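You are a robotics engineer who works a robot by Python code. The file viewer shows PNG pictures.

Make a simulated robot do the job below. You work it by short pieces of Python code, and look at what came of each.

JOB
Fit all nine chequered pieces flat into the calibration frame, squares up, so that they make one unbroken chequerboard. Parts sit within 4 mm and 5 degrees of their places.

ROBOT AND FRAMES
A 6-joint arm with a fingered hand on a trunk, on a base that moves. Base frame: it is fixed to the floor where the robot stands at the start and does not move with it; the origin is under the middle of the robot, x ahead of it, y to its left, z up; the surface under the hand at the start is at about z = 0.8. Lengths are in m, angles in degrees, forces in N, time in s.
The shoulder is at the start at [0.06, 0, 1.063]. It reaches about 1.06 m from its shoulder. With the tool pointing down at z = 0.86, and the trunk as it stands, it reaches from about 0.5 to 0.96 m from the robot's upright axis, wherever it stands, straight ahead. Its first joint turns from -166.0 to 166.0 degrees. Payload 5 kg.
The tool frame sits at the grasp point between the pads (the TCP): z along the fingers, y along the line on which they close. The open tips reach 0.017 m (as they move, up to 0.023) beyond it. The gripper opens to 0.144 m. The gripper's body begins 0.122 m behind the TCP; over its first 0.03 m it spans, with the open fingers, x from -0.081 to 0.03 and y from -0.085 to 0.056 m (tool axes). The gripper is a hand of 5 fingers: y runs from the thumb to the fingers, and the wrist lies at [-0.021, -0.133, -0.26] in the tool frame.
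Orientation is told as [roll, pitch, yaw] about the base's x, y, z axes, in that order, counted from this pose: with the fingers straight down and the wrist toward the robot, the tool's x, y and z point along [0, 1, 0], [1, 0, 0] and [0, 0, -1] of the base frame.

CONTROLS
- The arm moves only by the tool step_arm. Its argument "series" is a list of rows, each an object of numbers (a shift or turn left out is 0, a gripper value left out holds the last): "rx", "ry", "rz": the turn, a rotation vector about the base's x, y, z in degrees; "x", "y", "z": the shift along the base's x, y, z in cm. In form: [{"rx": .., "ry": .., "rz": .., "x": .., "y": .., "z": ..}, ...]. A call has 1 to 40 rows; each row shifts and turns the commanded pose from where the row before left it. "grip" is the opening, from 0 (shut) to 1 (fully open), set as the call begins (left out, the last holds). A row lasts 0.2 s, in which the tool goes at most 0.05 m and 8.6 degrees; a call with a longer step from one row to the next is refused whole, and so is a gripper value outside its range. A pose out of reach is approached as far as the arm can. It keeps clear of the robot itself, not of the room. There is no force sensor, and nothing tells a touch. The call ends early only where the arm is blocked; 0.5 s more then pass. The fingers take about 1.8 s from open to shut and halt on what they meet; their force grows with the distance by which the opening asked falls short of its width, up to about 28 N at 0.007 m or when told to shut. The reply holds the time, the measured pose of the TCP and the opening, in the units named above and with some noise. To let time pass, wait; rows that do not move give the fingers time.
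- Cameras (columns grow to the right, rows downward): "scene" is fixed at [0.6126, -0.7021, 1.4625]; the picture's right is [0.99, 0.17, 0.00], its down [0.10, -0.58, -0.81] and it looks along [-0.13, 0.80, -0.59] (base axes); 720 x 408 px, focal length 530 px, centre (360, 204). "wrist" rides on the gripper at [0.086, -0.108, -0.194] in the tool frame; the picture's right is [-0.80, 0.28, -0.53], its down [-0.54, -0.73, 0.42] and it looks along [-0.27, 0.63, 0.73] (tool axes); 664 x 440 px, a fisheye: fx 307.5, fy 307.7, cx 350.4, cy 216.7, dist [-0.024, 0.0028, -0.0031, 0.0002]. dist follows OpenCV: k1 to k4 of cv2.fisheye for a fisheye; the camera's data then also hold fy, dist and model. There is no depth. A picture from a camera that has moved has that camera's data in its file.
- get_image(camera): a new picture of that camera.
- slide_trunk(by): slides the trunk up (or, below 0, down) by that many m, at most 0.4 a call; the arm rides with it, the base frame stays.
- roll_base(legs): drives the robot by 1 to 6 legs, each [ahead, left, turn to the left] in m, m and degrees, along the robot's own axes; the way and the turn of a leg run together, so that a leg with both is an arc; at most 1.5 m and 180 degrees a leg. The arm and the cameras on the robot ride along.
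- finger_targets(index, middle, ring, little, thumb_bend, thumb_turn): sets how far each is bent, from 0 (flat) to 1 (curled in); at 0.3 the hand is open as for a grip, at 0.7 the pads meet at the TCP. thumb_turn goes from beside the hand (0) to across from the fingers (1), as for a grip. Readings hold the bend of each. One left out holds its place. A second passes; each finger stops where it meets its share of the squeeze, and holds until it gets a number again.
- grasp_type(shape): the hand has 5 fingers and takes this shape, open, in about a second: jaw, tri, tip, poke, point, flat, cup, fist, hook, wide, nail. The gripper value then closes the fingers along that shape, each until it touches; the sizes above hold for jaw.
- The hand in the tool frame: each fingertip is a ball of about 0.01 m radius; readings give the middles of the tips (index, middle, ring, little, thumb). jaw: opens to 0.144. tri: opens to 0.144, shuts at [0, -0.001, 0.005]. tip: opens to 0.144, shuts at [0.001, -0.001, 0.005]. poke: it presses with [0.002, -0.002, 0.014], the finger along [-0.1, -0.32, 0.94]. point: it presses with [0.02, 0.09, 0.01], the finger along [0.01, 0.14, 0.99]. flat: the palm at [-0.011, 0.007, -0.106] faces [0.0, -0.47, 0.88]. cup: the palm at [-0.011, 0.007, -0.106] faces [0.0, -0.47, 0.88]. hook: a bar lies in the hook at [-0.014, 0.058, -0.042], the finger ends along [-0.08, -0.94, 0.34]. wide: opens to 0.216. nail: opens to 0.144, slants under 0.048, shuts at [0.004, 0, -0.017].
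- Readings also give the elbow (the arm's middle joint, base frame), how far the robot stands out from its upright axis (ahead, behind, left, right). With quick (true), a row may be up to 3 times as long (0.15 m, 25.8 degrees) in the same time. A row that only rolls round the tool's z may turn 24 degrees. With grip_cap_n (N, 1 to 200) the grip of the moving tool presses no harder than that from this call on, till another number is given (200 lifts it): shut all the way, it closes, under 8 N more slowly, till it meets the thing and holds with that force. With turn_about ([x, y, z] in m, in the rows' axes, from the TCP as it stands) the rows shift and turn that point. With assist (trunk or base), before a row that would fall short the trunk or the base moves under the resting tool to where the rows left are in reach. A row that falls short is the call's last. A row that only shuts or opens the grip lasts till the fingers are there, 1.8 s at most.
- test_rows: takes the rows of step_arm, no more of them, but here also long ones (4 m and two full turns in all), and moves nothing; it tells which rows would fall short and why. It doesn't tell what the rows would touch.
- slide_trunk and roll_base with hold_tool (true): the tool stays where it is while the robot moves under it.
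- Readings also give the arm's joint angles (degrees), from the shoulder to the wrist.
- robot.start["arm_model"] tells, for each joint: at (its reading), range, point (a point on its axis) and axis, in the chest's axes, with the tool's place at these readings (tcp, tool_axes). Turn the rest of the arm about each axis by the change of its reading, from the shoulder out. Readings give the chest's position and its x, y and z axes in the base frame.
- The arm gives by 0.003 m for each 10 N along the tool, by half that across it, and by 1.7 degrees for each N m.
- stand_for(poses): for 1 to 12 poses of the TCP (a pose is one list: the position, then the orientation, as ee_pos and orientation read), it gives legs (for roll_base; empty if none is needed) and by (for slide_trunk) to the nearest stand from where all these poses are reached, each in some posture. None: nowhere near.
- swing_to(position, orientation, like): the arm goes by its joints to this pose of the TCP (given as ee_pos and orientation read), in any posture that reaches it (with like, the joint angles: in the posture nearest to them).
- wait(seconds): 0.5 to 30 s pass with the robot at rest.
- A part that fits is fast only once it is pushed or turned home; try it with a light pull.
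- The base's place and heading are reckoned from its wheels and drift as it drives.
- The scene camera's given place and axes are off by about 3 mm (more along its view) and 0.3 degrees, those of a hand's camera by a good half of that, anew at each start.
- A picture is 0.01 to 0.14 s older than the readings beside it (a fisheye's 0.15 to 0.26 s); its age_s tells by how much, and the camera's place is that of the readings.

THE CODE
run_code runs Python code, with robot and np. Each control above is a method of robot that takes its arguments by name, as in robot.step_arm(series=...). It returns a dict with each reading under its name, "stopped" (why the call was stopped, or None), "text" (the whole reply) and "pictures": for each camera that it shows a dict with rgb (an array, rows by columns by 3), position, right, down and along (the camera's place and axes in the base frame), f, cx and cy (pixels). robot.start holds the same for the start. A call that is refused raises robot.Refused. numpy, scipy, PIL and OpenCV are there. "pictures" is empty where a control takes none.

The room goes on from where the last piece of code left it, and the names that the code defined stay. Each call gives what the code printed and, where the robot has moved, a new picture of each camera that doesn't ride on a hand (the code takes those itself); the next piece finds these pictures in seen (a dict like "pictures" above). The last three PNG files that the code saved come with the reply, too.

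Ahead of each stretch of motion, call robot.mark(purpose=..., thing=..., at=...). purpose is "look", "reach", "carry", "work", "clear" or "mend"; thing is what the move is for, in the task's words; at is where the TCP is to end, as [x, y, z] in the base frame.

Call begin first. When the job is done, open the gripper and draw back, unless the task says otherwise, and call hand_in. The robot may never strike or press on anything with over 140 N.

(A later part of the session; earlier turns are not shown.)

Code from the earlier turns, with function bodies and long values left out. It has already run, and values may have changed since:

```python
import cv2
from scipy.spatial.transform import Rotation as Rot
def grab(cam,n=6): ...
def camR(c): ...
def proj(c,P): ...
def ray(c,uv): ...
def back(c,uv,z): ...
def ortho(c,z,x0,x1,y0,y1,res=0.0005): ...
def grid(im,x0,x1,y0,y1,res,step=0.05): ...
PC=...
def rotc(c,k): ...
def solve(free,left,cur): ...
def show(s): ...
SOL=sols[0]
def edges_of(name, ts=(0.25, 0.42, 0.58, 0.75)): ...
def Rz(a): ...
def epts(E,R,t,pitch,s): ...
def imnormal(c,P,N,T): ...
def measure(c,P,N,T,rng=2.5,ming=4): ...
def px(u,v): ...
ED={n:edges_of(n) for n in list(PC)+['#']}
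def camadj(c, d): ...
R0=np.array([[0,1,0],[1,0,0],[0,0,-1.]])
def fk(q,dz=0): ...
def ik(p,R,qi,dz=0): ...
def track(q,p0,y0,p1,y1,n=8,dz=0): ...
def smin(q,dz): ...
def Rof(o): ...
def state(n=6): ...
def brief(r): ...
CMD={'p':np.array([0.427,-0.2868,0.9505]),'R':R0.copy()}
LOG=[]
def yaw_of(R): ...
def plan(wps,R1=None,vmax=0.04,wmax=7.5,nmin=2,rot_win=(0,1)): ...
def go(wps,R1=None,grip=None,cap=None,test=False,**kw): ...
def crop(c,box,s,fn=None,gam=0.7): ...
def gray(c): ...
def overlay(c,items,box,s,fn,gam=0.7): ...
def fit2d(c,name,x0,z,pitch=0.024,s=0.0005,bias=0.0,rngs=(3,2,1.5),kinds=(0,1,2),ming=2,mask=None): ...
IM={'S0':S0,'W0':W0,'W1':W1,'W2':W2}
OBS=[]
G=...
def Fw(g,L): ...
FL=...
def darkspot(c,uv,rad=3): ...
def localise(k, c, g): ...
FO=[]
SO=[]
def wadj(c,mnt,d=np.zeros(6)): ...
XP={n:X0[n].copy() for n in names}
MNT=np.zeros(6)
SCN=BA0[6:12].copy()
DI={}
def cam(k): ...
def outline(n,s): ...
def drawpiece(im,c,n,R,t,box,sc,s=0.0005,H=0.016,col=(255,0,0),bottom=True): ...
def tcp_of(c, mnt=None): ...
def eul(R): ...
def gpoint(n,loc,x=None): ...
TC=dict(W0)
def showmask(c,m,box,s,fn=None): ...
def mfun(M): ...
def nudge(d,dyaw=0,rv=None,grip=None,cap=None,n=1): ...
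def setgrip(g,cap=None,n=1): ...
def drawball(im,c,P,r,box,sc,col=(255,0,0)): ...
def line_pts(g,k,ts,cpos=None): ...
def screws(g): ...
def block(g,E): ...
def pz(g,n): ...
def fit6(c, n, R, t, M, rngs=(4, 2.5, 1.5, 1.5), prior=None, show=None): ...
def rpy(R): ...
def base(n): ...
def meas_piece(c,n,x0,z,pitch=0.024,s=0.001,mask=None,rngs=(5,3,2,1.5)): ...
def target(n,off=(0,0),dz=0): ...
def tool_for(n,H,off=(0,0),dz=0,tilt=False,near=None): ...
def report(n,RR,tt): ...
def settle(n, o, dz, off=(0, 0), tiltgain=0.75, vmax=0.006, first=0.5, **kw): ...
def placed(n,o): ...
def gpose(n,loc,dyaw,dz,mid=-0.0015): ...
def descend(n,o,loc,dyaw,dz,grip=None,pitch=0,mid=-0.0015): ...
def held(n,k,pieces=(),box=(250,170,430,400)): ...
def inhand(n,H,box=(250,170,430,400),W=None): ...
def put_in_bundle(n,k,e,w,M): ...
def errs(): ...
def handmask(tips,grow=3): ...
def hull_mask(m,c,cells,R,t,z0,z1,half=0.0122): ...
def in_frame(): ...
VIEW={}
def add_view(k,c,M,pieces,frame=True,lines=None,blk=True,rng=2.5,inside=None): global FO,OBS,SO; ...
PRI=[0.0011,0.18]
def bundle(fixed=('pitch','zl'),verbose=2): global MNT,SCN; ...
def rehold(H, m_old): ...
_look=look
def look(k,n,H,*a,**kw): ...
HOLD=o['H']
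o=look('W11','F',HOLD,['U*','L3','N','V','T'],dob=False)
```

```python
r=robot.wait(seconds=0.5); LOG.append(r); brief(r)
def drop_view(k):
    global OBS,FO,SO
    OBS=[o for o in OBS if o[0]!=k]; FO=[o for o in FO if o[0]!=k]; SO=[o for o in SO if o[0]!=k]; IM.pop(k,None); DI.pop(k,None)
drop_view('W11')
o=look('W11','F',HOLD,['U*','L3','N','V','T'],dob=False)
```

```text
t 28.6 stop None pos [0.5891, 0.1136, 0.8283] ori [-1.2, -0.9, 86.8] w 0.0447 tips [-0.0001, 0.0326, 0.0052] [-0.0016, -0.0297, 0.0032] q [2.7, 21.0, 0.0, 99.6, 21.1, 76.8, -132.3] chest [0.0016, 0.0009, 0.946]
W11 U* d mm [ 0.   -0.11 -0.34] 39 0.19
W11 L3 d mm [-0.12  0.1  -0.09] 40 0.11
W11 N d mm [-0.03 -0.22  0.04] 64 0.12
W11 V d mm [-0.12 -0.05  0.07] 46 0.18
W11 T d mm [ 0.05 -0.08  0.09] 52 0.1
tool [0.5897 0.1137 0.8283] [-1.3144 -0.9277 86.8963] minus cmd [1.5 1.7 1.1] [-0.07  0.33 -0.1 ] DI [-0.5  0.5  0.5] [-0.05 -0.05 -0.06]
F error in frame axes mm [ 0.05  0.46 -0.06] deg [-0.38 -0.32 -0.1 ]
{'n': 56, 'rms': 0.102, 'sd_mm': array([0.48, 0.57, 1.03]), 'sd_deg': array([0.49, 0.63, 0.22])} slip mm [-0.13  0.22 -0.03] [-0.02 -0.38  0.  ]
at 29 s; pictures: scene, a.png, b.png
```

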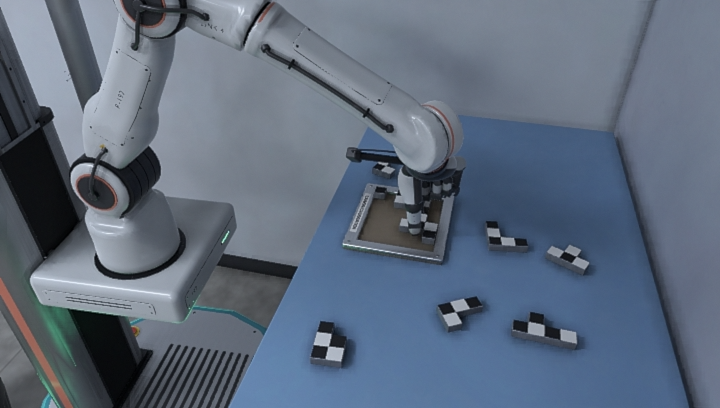

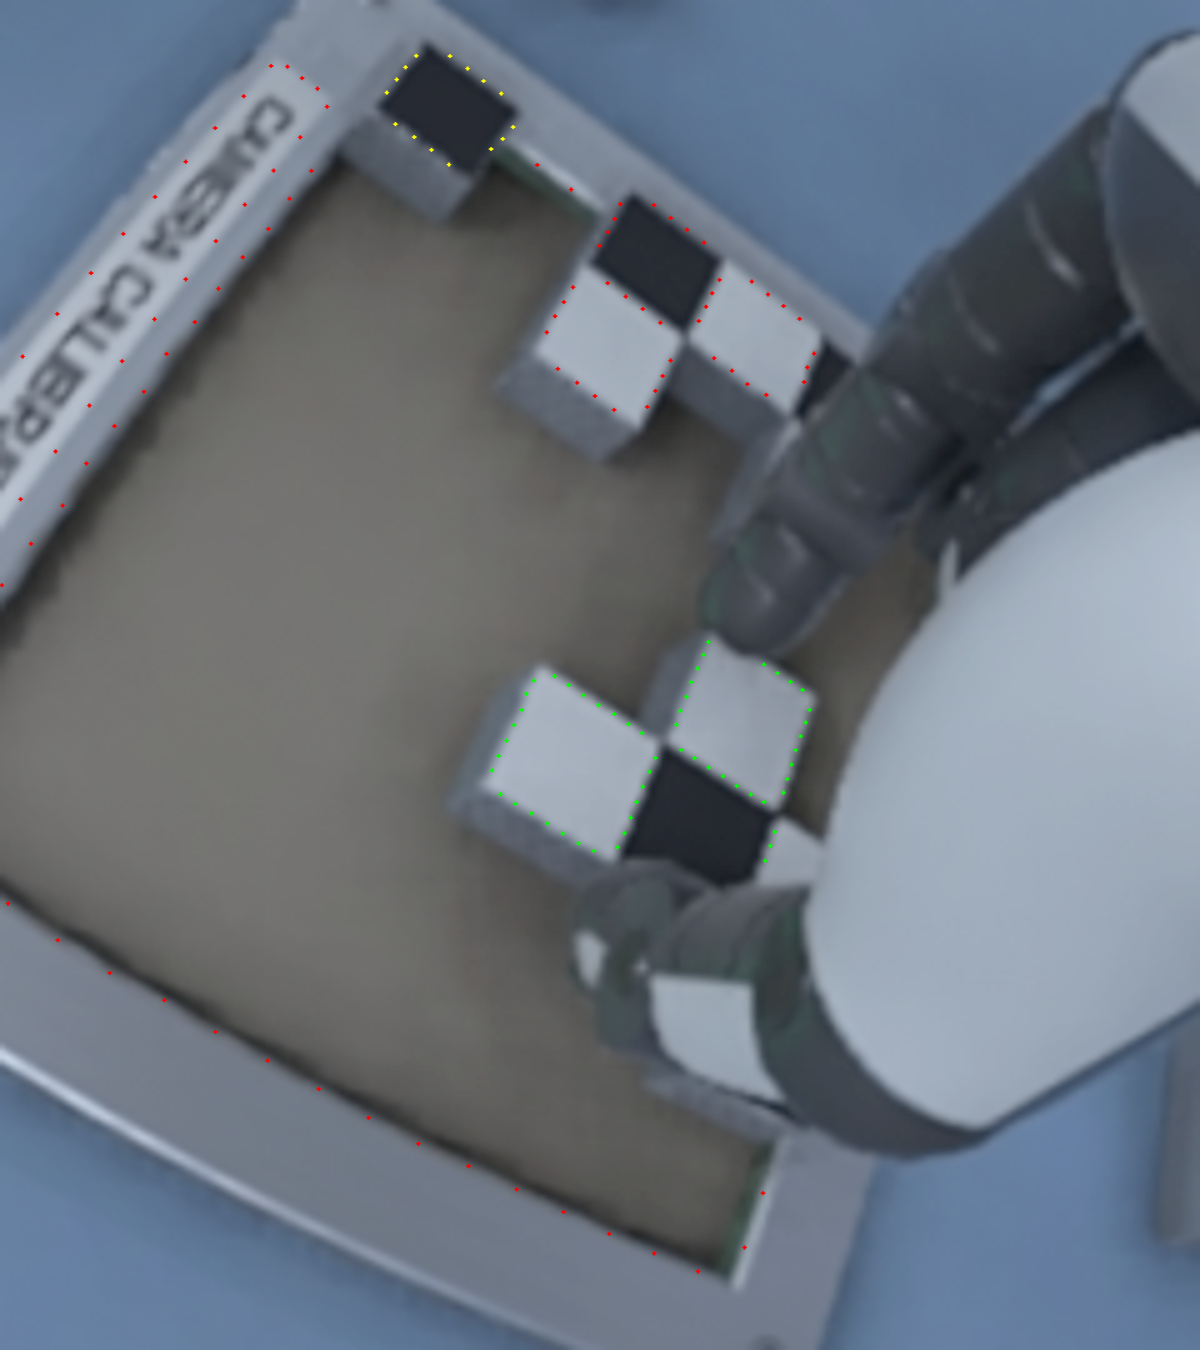

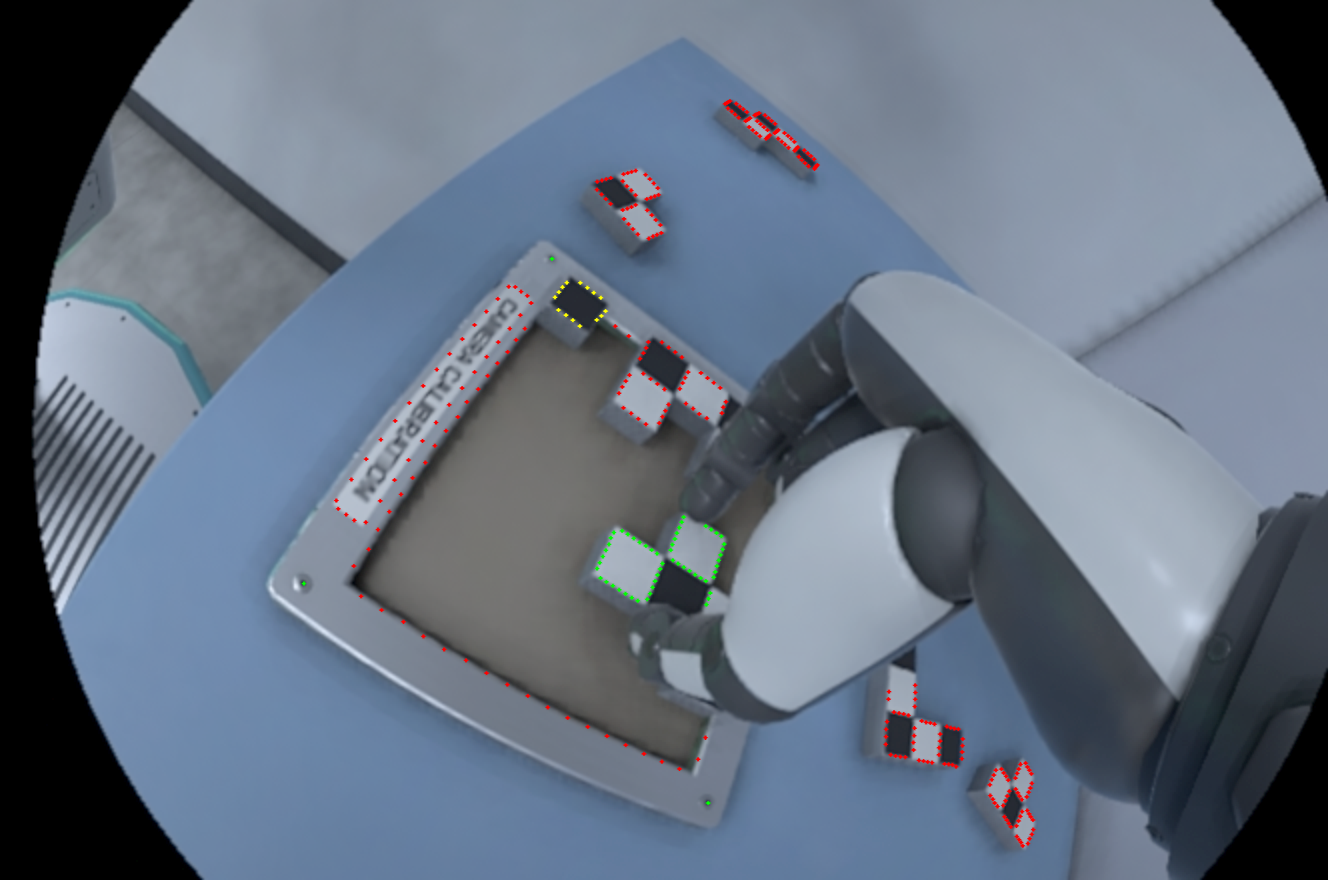

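```python
def go(wps,R1=None,grip=None,cap=None,test=False,hold=1,pre=0,**kw):
    rows,p,R=plan(wps,R1,**kw)
    if test: print(len(rows),robot.test_rows(series=rows)['text'].split('\n')[0]); return
    rows=[dict(x=0.)]*pre+rows+[dict(x=0.)]*hold
    a=dict(series=rows)
    if grip is not None: a['grip']=float(grip)
    if cap is not None: a['grip_cap_n']=cap
    r=robot.step_arm(**a); CMD['p'],CMD['R']=p,R; LOG.append(r); brief(r)
    print('   cmd',p,'yaw %.2f'%yaw_of(R),'meas-cmd mm',np.round((np.array(r['ee_pos'])-p)*1000,1),'rows',len(rows))
    return r
HOLD=o['H']
robot.mark(purpose='clear',thing='F-shaped chequered piece',at=(o['p']+[0,0,0.025]).tolist())
setgrip(0.39,n=2)
o=look('W12','F',HOLD,['U*','L3','N','V','T'],dob=False)
put_in_bundle('F','W12',o['e'],o['w'],o['M']); errs()
```

```text
t 30.3 stop None pos [0.5891, 0.1136, 0.8284] ori [-1.2, -0.8, 86.8] w 0.0578 tips [0.0012, 0.0379, 0.0059] [0.0003, -0.0386, 0.0035] q [2.7, 21.0, 0.0, 99.6, 21.0, 76.9, -132.3] chest [0.0016, 0.0009, 0.946]
W12 U* d mm [ 0.02 -0.13 -0.1 ] 37 0.18
W12 L3 d mm [-0.05  0.12 -0.12] 40 0.11
W12 N d mm [ 0.   -0.26  0.17] 64 0.12
W12 V d mm [-0.11 -0.03  0.03] 45 0.18
W12 T d mm [ 0.04 -0.03  0.06] 52 0.1
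tool [0.5898 0.1136 0.8283] [-1.3005 -0.9214 86.9104] minus cmd [1.6 1.6 1.2] [-0.06  0.34 -0.09] DI [-0.3  0.4  0.4] [-0.04 -0.04 -0.05]
F error in frame axes mm [0.04 0.38 0.  ] deg [-0.36 -0.17  0.05]
{'n': 67, 'rms': 0.1, 'sd_mm': array([0.43, 0.51, 0.91]), 'sd_deg': array([0.4 , 0.57, 0.19])} slip mm [-0.04  0.08  0.04] [-0.03  0.13 -0.13]
U error in frame axes mm [-0.51  0.28  0.  ] deg [ 0.    0.   -0.53]
F error in frame axes mm [0.   0.36 0.  ] deg [0.   0.   0.15]
at 30 s; pictures: scene, a.png, b.png
```

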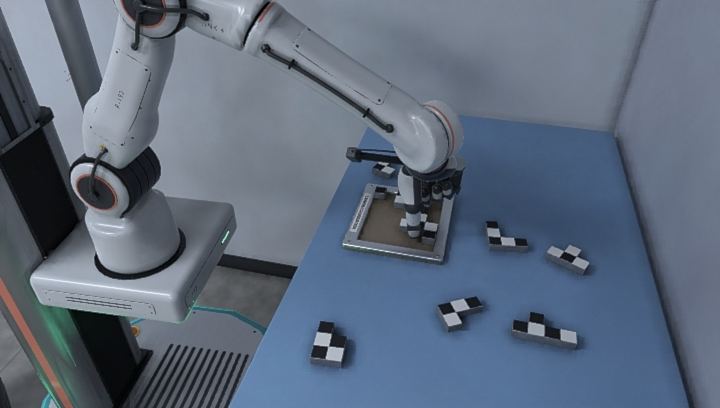

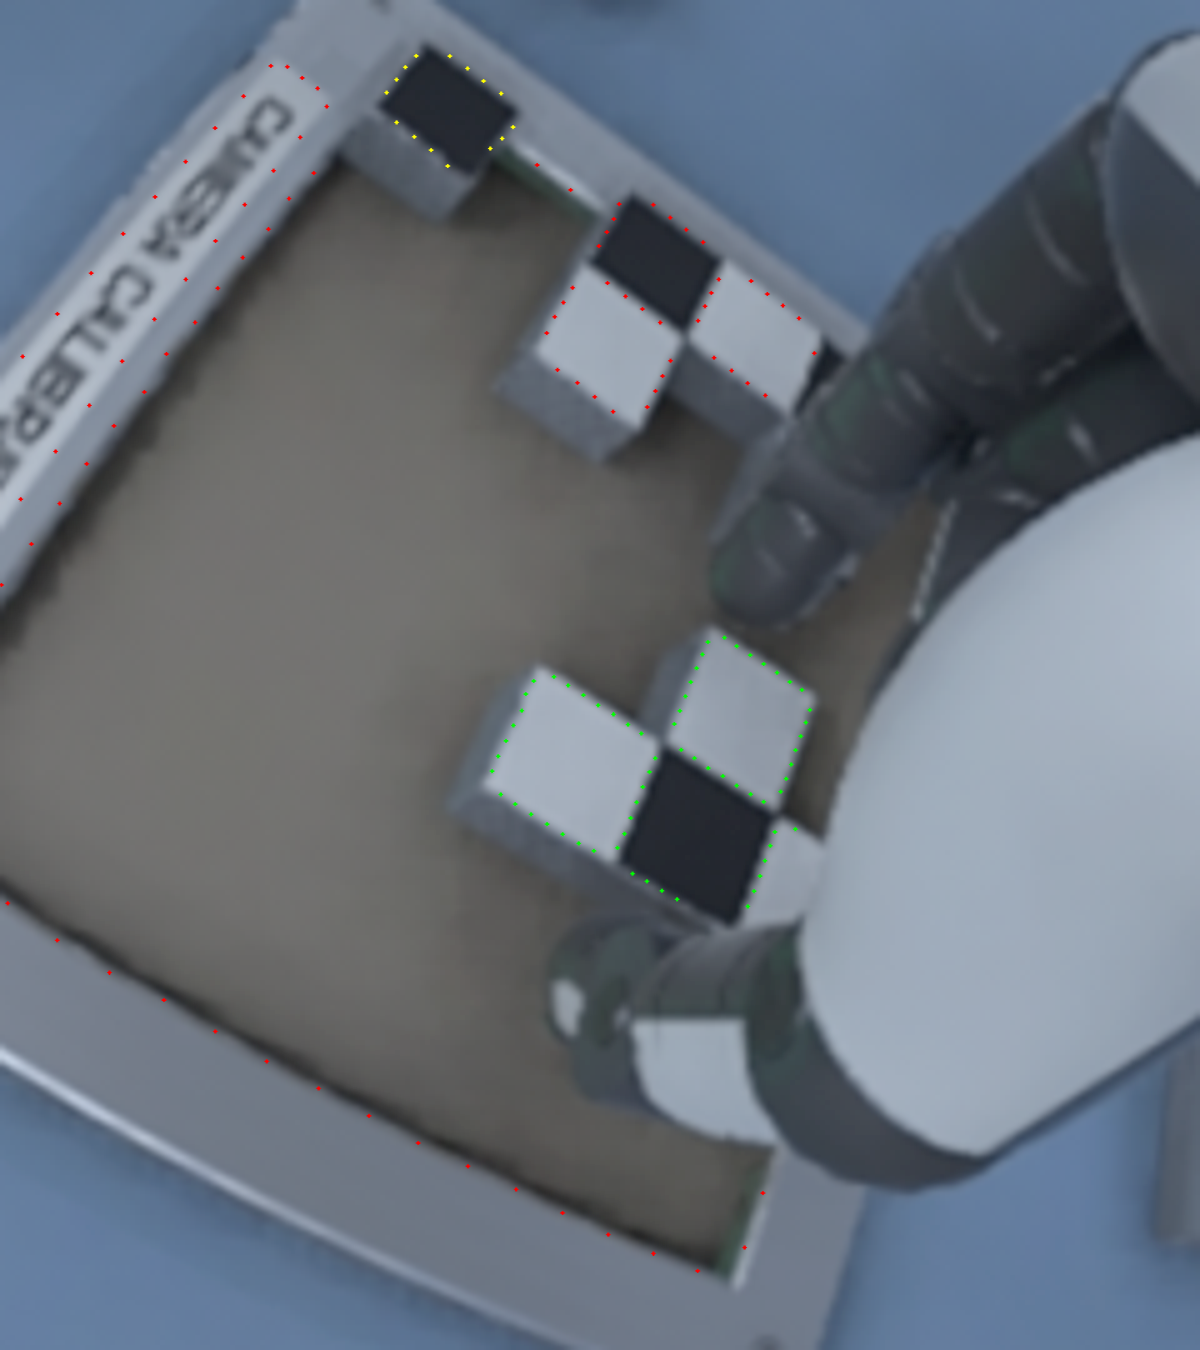

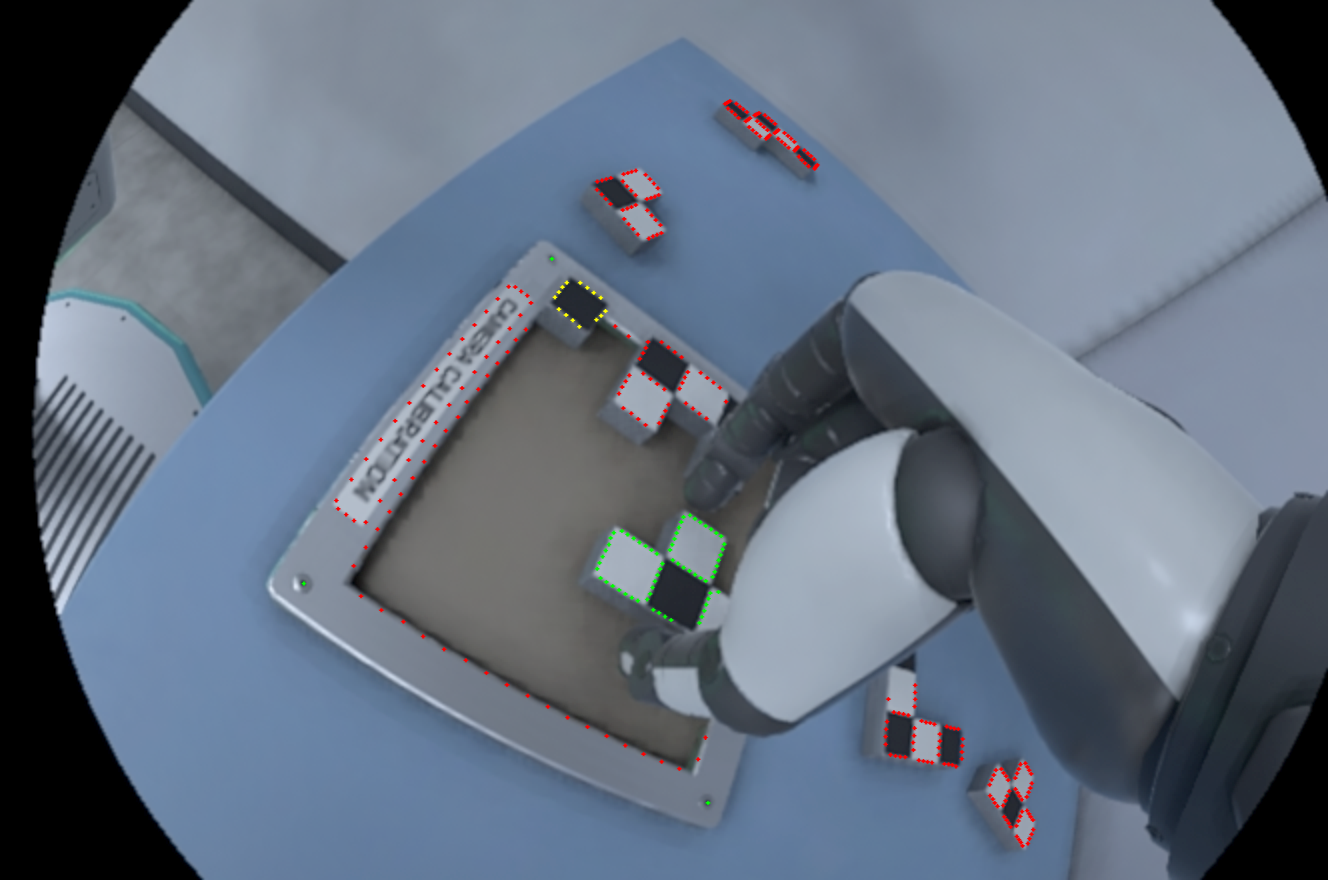

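```python
def gpose(n,loc,dyaw,dz,mid=0.0003,pitch=0):
    R=Rz(XP[n][2]+dyaw)@R0@Rot.from_rotvec([np.radians(pitch),0,0]).as_matrix()
    return np.r_[gpoint(n,loc),G['zt']+dz]-(R@np.array([0.0002,mid,0.005]))*[1,1,0],R
def descend(n,o,loc,dyaw,dz,grip=None,pitch=0,mid=0.0003,zoff=0.0007):
    pg,Rg=gpose(n,loc,dyaw,dz,mid,pitch); d=pg-o['p']; d[2]=pg[2]-zoff-CMD['p'][2]; dR=Rg@o['R'].T; print('descend mm',np.round(d*1000,1),'to',pg)
    return go([CMD['p']+np.r_[d[:2],0.3*d[2]],CMD['p']+d],dR@CMD['R'],grip=grip,vmax=0.01,rot_win=(0,0.6))
def height(n):
    W=grab('wrist',8); M=handmask(LOG[-1]['fingertips']); c=wadj(W,MNT); p,R=tcp_of(c)
    x,_,_=fit2d(c,n,XP[n],G['zt'],0.024,0.001,0,(5,3,2),mask=mfun(M))
    RR,tt,info=fit6(c,n,Rz(x[2]),np.r_[x[:2],G['zt']],M,prior=None); cm=np.r_[np.mean(PC[n][0],0)*0.024,0]; top=(tt+RR@cm)[2]
    print('TCP over top mm: by picture %.1f, by reading %.1f, by camera pose %.1f'%((p[2]-top)*1000,(LOG[-1]['ee_pos'][2]-G['zt'])*1000,(p[2]-G['zt'])*1000))
    print('tips in piece mm',[np.round((p+R@np.array(LOG[-1]['fingertips'][i])-np.r_[x[:2],G['zt']])@Rz(x[2])*1000,1) for i in (0,4)])
OFF=np.array([0.0012,0.0015,0.0006])
go([CMD['p']+[0,0,0.022]],vmax=0.015,hold=0)
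pg,Rg=gpose('T',(1,0.15),0,0.008,0,-3); print(pg,eul(Rg))
robot.mark(purpose='reach',thing='T-shaped chequered piece',at=pg.tolist())
hv=pg-OFF+[0,0,0.022]; wp=[0.5*(CMD['p']+hv)+[0,0,0.015],hv]
go(wp,Rg,test=True); go(wp,Rg,grip=0.59,wmax=8.2)
o=look('W13',None,None,['T','V','F*','U*'],dob=False)
```

```text
t 31.1 stop None pos [0.5884, 0.1131, 0.8493] ori [-1.3, -1.0, 86.8] w 0.0578 tips [0.0012, 0.0379, 0.0059] [0.0003, -0.0386, 0.0035] q [2.8, 19.5, 0.0, 98.4, 19.4, 79.3, -131.2] chest [0.0015, 0.0009, 0.946]
   cmd [0.5882 0.112  0.8492] yaw 87.00 meas-cmd mm [0.2 1.1 0.1] rows 2
[0.8687 0.0631 0.8228] [  0.      -3.     -30.2566]
19 every row is in reach
t 35.1 stop None pos [0.869, 0.0638, 0.8424] ori [0.1, -3.2, -30.3] w 0.0814 tips [0.0003, 0.0519, 0.0051] [0.0001, -0.0541, 0.0043] q [-10.1, 44.0, 0.0, 62.1, -49.4, 54.6, 44.1] chest [0.0012, 0.0018, 0.9457]
   cmd [0.8675 0.0616 0.8442] yaw -30.26 meas-cmd mm [ 1.5  2.2 -1.8] rows 18
W13 T d mm [ 0.01  0.05 -0.01] 49 0.13
W13 V d mm [-0.02  0.11 -0.24] 23 0.17
W13 F* d mm [0. 0. 0.] 0 0
W13 U* d mm [0. 0. 0.] 0 0
tool [0.869  0.0642 0.845 ] [ -0.0171  -3.1595 -30.3099] minus cmd [1.6 2.6 0.8] [-0.02 -0.16 -0.05] DI [-0.2  0.6 -0.1] [-0.03 -0.07 -0.2 ]
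at 35 s; pictures: scene, a.png, b.png
```

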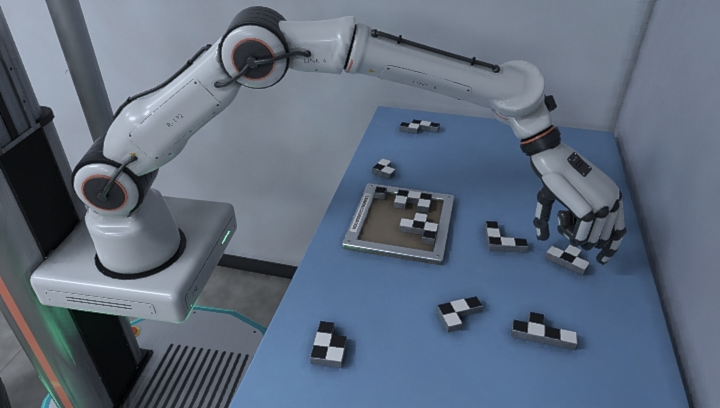

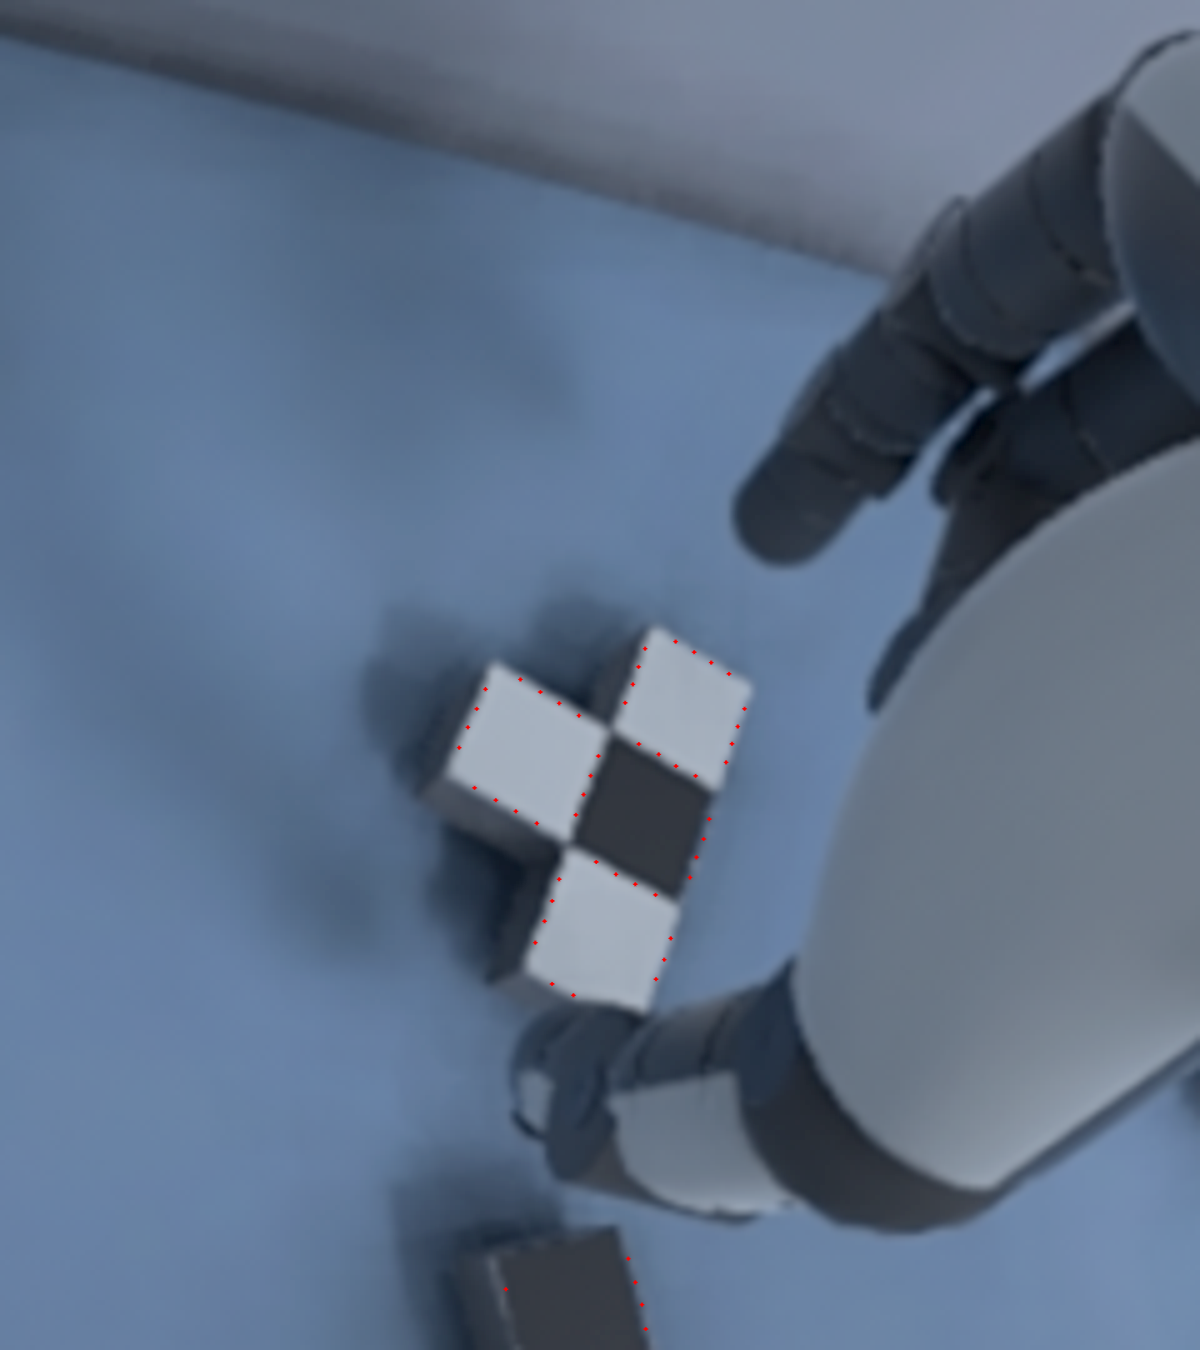

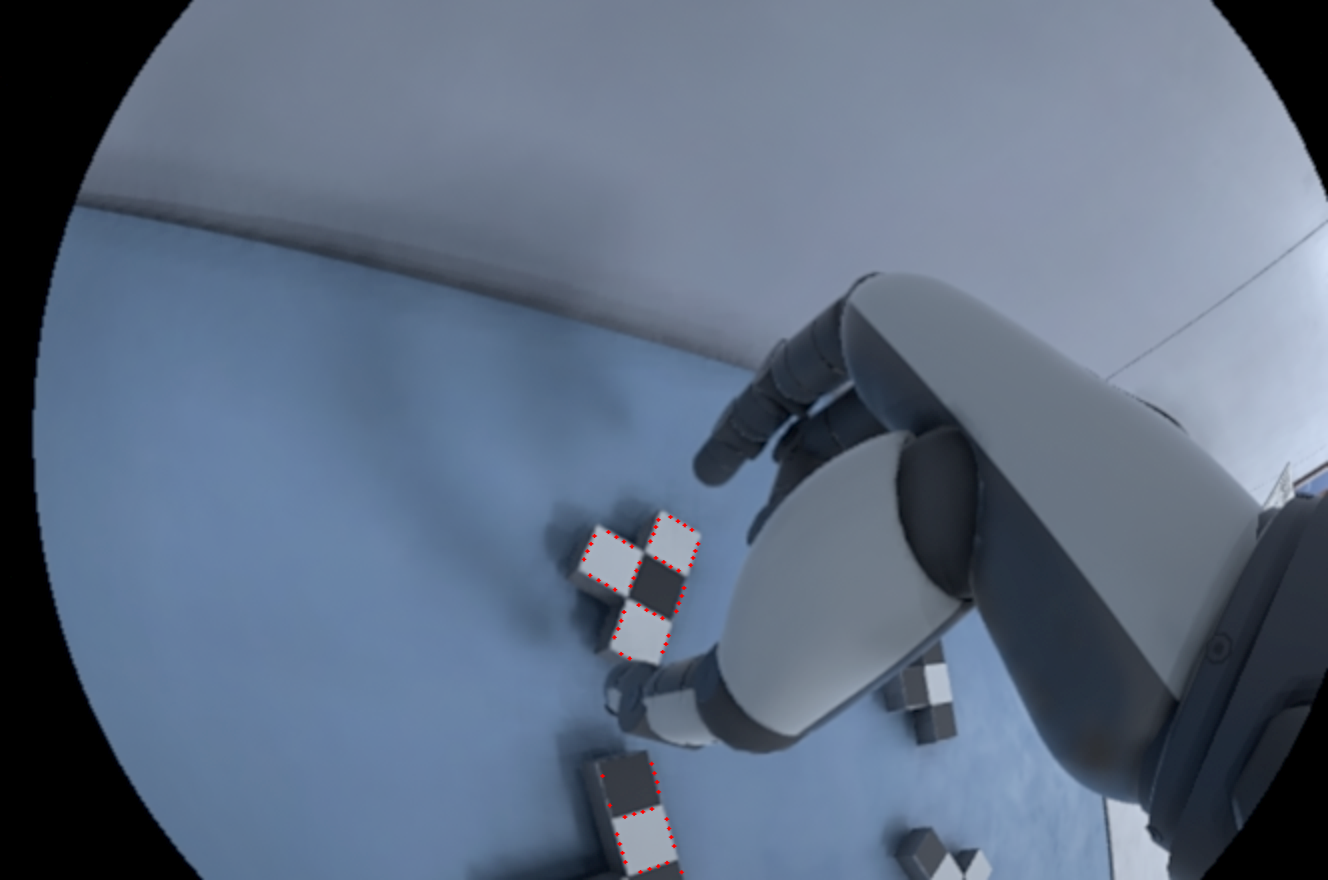

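```python
descend('T',o,(1,0.15),0,0.008,pitch=-3,mid=0)
height('T')
```

```text
descend mm [ -0.4  -1.3 -22. ] to [0.8686 0.0629 0.8229]
t 36.5 stop None pos [0.8675, 0.0633, 0.8224] ori [-0.2, -2.7, -30.2] w 0.0814 tips [0.0003, 0.0519, 0.0051] [0.0001, -0.0541, 0.0043] q [-9.9, 44.9, 0.0, 63.3, -49.4, 52.6, 45.8] chest [0.0012, 0.0018, 0.9457]
   cmd [0.8671 0.0604 0.8222] yaw -30.21 meas-cmd mm [0.4 2.9 0.2] rows 5
TCP over top mm: by picture 8.6, by reading 7.5, by camera pose 8.4
tips in piece mm [array([75.6,  3.4,  5.7]), array([-30.3,   3. ,   1.7])]
at 37 s; pictures: scene
```

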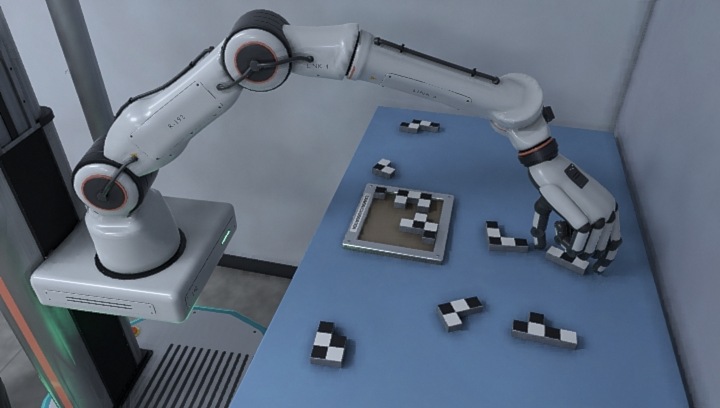

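```python
setgrip(0,10)
HOLD,Wg,Mg=held('T','Wg')
pt,Rt=tool_for('T',HOLD,dz=0.0,tilt=True); print(pt,eul(Rt))
```

```text
t 38.0 stop None pos [0.8676, 0.0621, 0.8241] ori [-0.1, -2.7, -30.2] w 0.0622 tips [0.0003, 0.0416, 0.0062] [0.0003, -0.0439, 0.004] q [-9.9, 44.9, 0.0, 63.4, -49.5, 52.6, 45.9] chest [0.0011, 0.0018, 0.9458]
tool [0.8669 0.0636 0.8239] [ -0.1284  -2.8009 -30.257 ] piece [  0.16  -0.14 -29.84] top over its rest mm 0.44 moved [-1.  -0.3  0.4] {'n': 74, 'rms': 0.106, 'sd_mm': array([0.24, 0.46, 0.72]), 'sd_deg': array([0.42, 0.47, 0.22])}
tips in piece mm [array([64.8,  3.5,  4.3]), array([-20.7,   4.1,   2.5])]
[0.5903 0.0587 0.8283] [-0.2941 -2.6668 -5.0167]
at 38 s; pictures: scene, a.png
```

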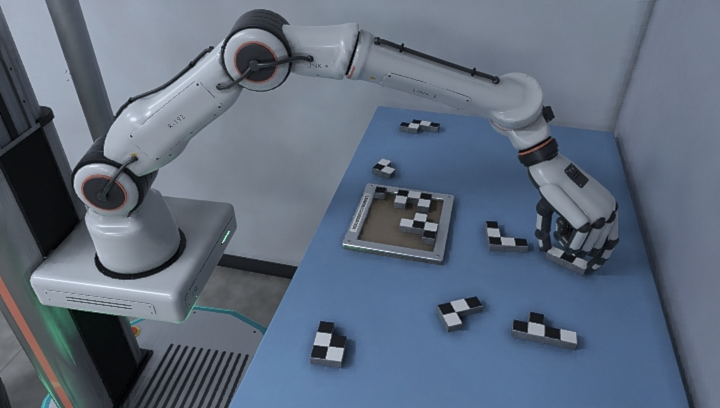

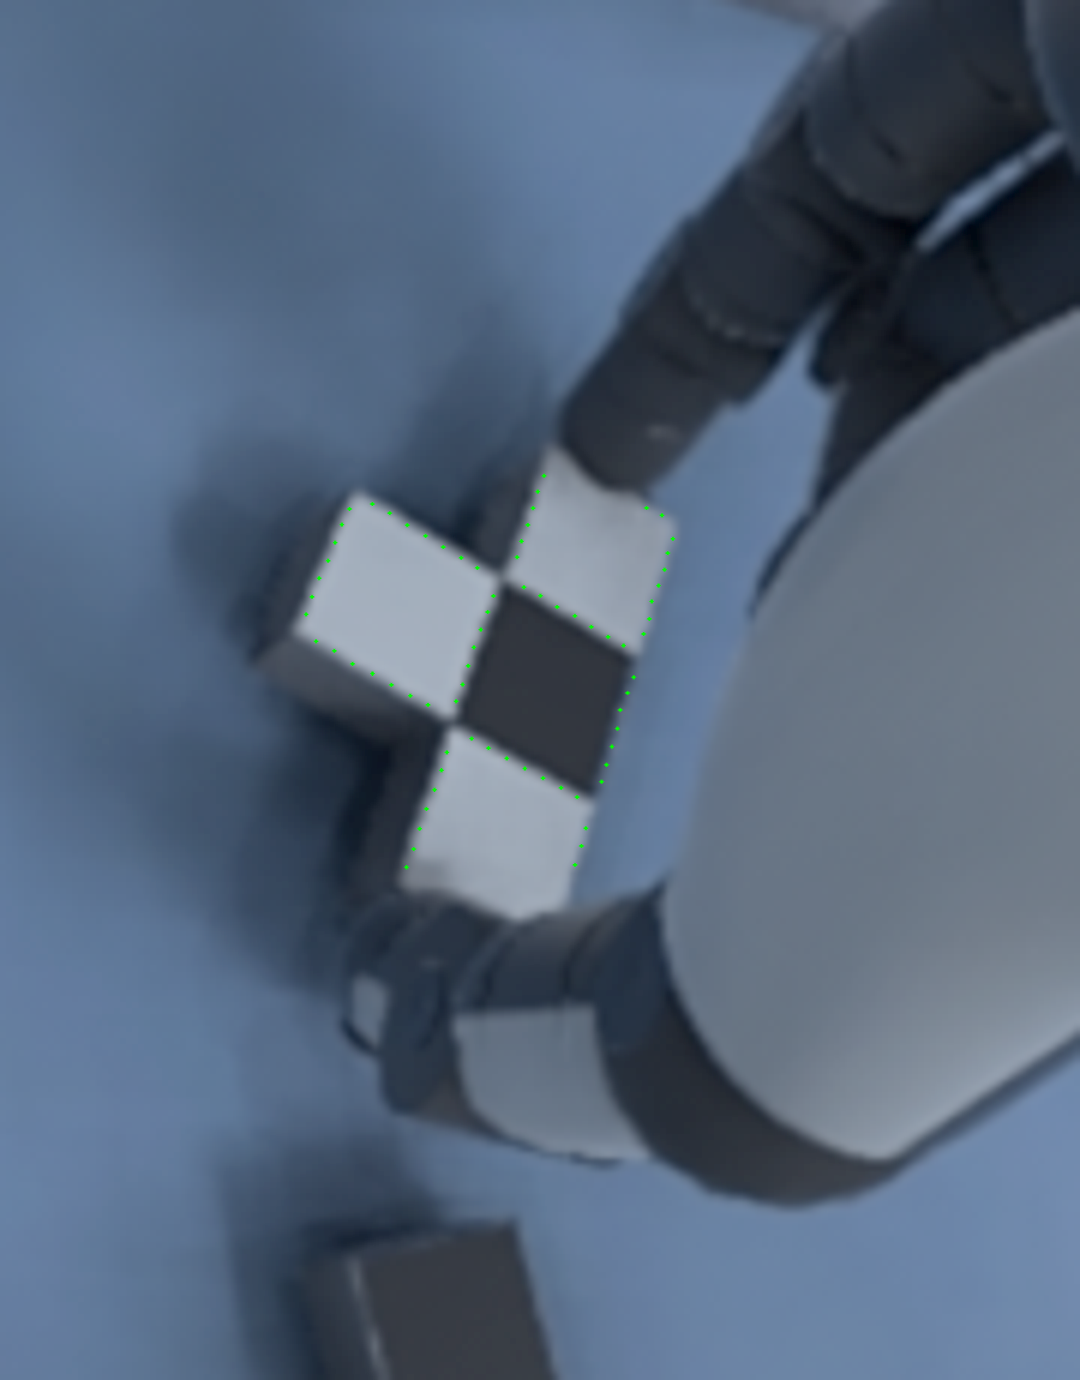

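```python
robot.mark(purpose='carry',thing='T-shaped chequered piece',at=pt.tolist())
go([CMD['p']+[0,0,0.012]],vmax=0.008)
HOLD=inhand('T',HOLD)
```

```text
t 39.0 stop None pos [0.8679, 0.061, 0.8345] ori [-0.2, -2.7, -30.2] w 0.0544 tips [0.0008, 0.0384, 0.006] [0.0006, -0.0393, 0.0039] q [-9.9, 44.5, 0.0, 62.5, -49.1, 53.9, 44.3] chest [0.0012, 0.0018, 0.9457]
   cmd [0.8671 0.0604 0.8342] yaw -30.21 meas-cmd mm [0.8 0.6 0.3] rows 3
piece [ -3.7    6.   -30.74] top over its rest mm 8.25 {'n': 73, 'rms': 0.1, 'sd_mm': array([0.25, 0.46, 0.71]), 'sd_deg': array([0.39, 0.45, 0.23])} slip mm [0.32 5.18 3.27] [ 6.09 -3.86  0.61]
at 39 s; pictures: scene, a.png
```

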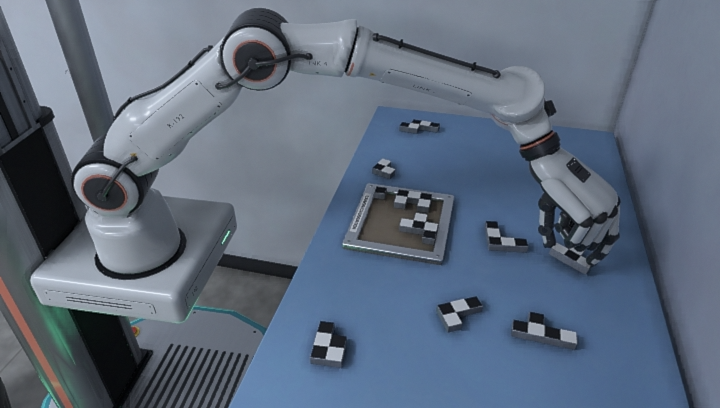

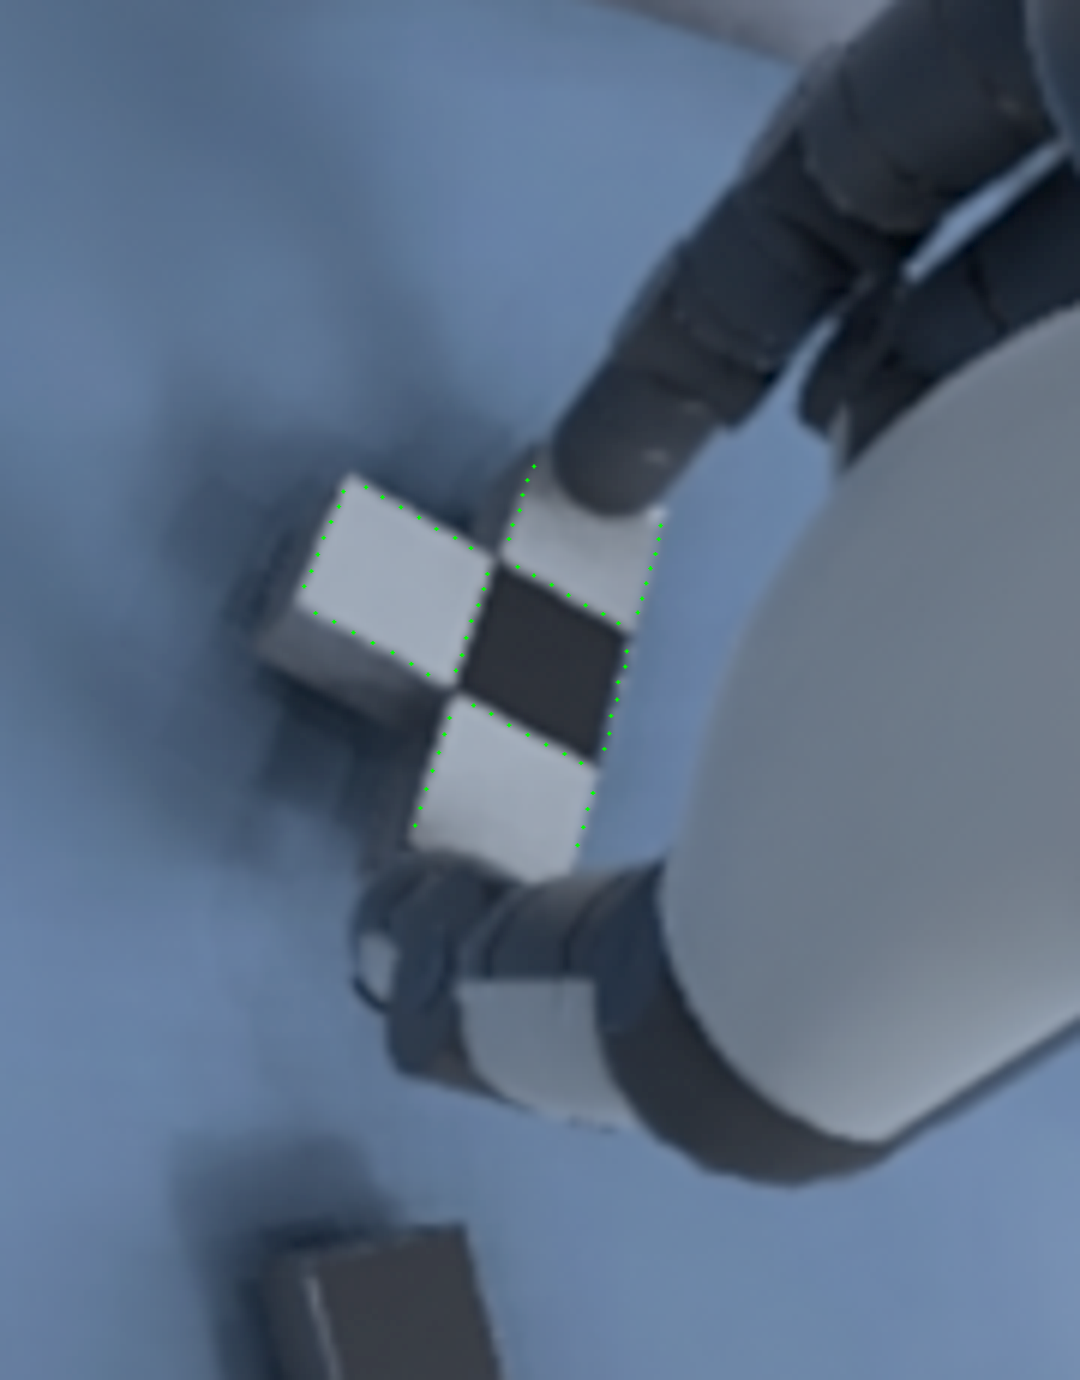

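```python
robot.mark(purpose='mend',thing='T-shaped chequered piece',at=[0.870,0.061,0.821])
go([CMD['p']+[0,0,-0.0055]],vmax=0.004,hold=0)
setgrip(0.61,n=2)
def refind(n,k,x0=None,others=()):
    global OBS
    W=grab('wrist',12); M=handmask(LOG[-1]['fingertips']); c=wadj(W,MNT); best=None; x0=XP[n] if x0 is None else x0
    for dx in(-0.004,0,0.004):
        for dy in(-0.004,0,0.004):
            x,rms,cnt=fit2d(c,n,x0+[dx,dy,0],G['zt'],0.024,0.001,0,(5,3,2,1.5),mask=mfun(M))
            if rms is not None and (best is None or cnt/(rms+0.1)>best[0]): best=(cnt/(rms+0.1),x)
    # keep the old sightings under another name
    old=n+str(len(XP)) if n[0]!='L' else n+'0'+str(len(XP))
    XP[old]=XP[n]; OBS=[(o_[0],old)+o_[2:] if o_[1]==n else o_ for o_ in OBS]; print('moved',np.round((best[1]-XP[n])*[1000,1000,1],1)); XP[n]=best[1]
    return look(k,None,None,[n]+list(others),dob=False,W=W)
o=refind('T','W14',XP['T']+[0.003,-0.002,0],['V']); print(XP['T']); height('T')
```

```text
t 39.7 stop None pos [0.8682, 0.0617, 0.8301] ori [0.0, -2.8, -30.4] w 0.0544 tips [0.0008, 0.0384, 0.006] [0.0006, -0.0393, 0.0039] q [-9.9, 44.7, 0.0, 62.8, -49.3, 53.3, 45.0] chest [0.0011, 0.0018, 0.9458]
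   cmd [0.8671 0.0604 0.8287] yaw -30.21 meas-cmd mm [1.1 1.3 1.4] rows 2
t 41.6 stop None pos [0.8677, 0.0623, 0.8278] ori [-0.1, -2.7, -30.2] w 0.0857 tips [-0.0001, 0.0546, 0.005] [-0.0001, -0.0548, 0.0036] q [-9.9, 44.7, 0.0, 62.8, -49.3, 53.3, 45.0] chest [0.0012, 0.0018, 0.9457]
moved [ 6.7 -6.3  1.3]
W14 T d mm [-2.74  3.05 -1.73] 6 0.21
W14 V d mm [-0.02 -0.08  0.2 ] 22 0.23
tool [0.8685 0.063  0.8292] [ -0.1283  -2.8444 -30.1423] minus cmd [1.4 2.6 0.5] [-0.15 -0.    0.07] DI [ 0.7 -0.   0. ] [-0.02 -0.08  0.02]
[  0.8531   0.0657 -28.9706]
TCP over top mm: by picture 12.9, by reading 12.9, by camera pose 14.2
tips in piece mm [array([73.6,  4.9, 11.9]), array([-35.7,   3.3,   8. ])]
at 42 s; pictures: scene, a.png, b.png
```

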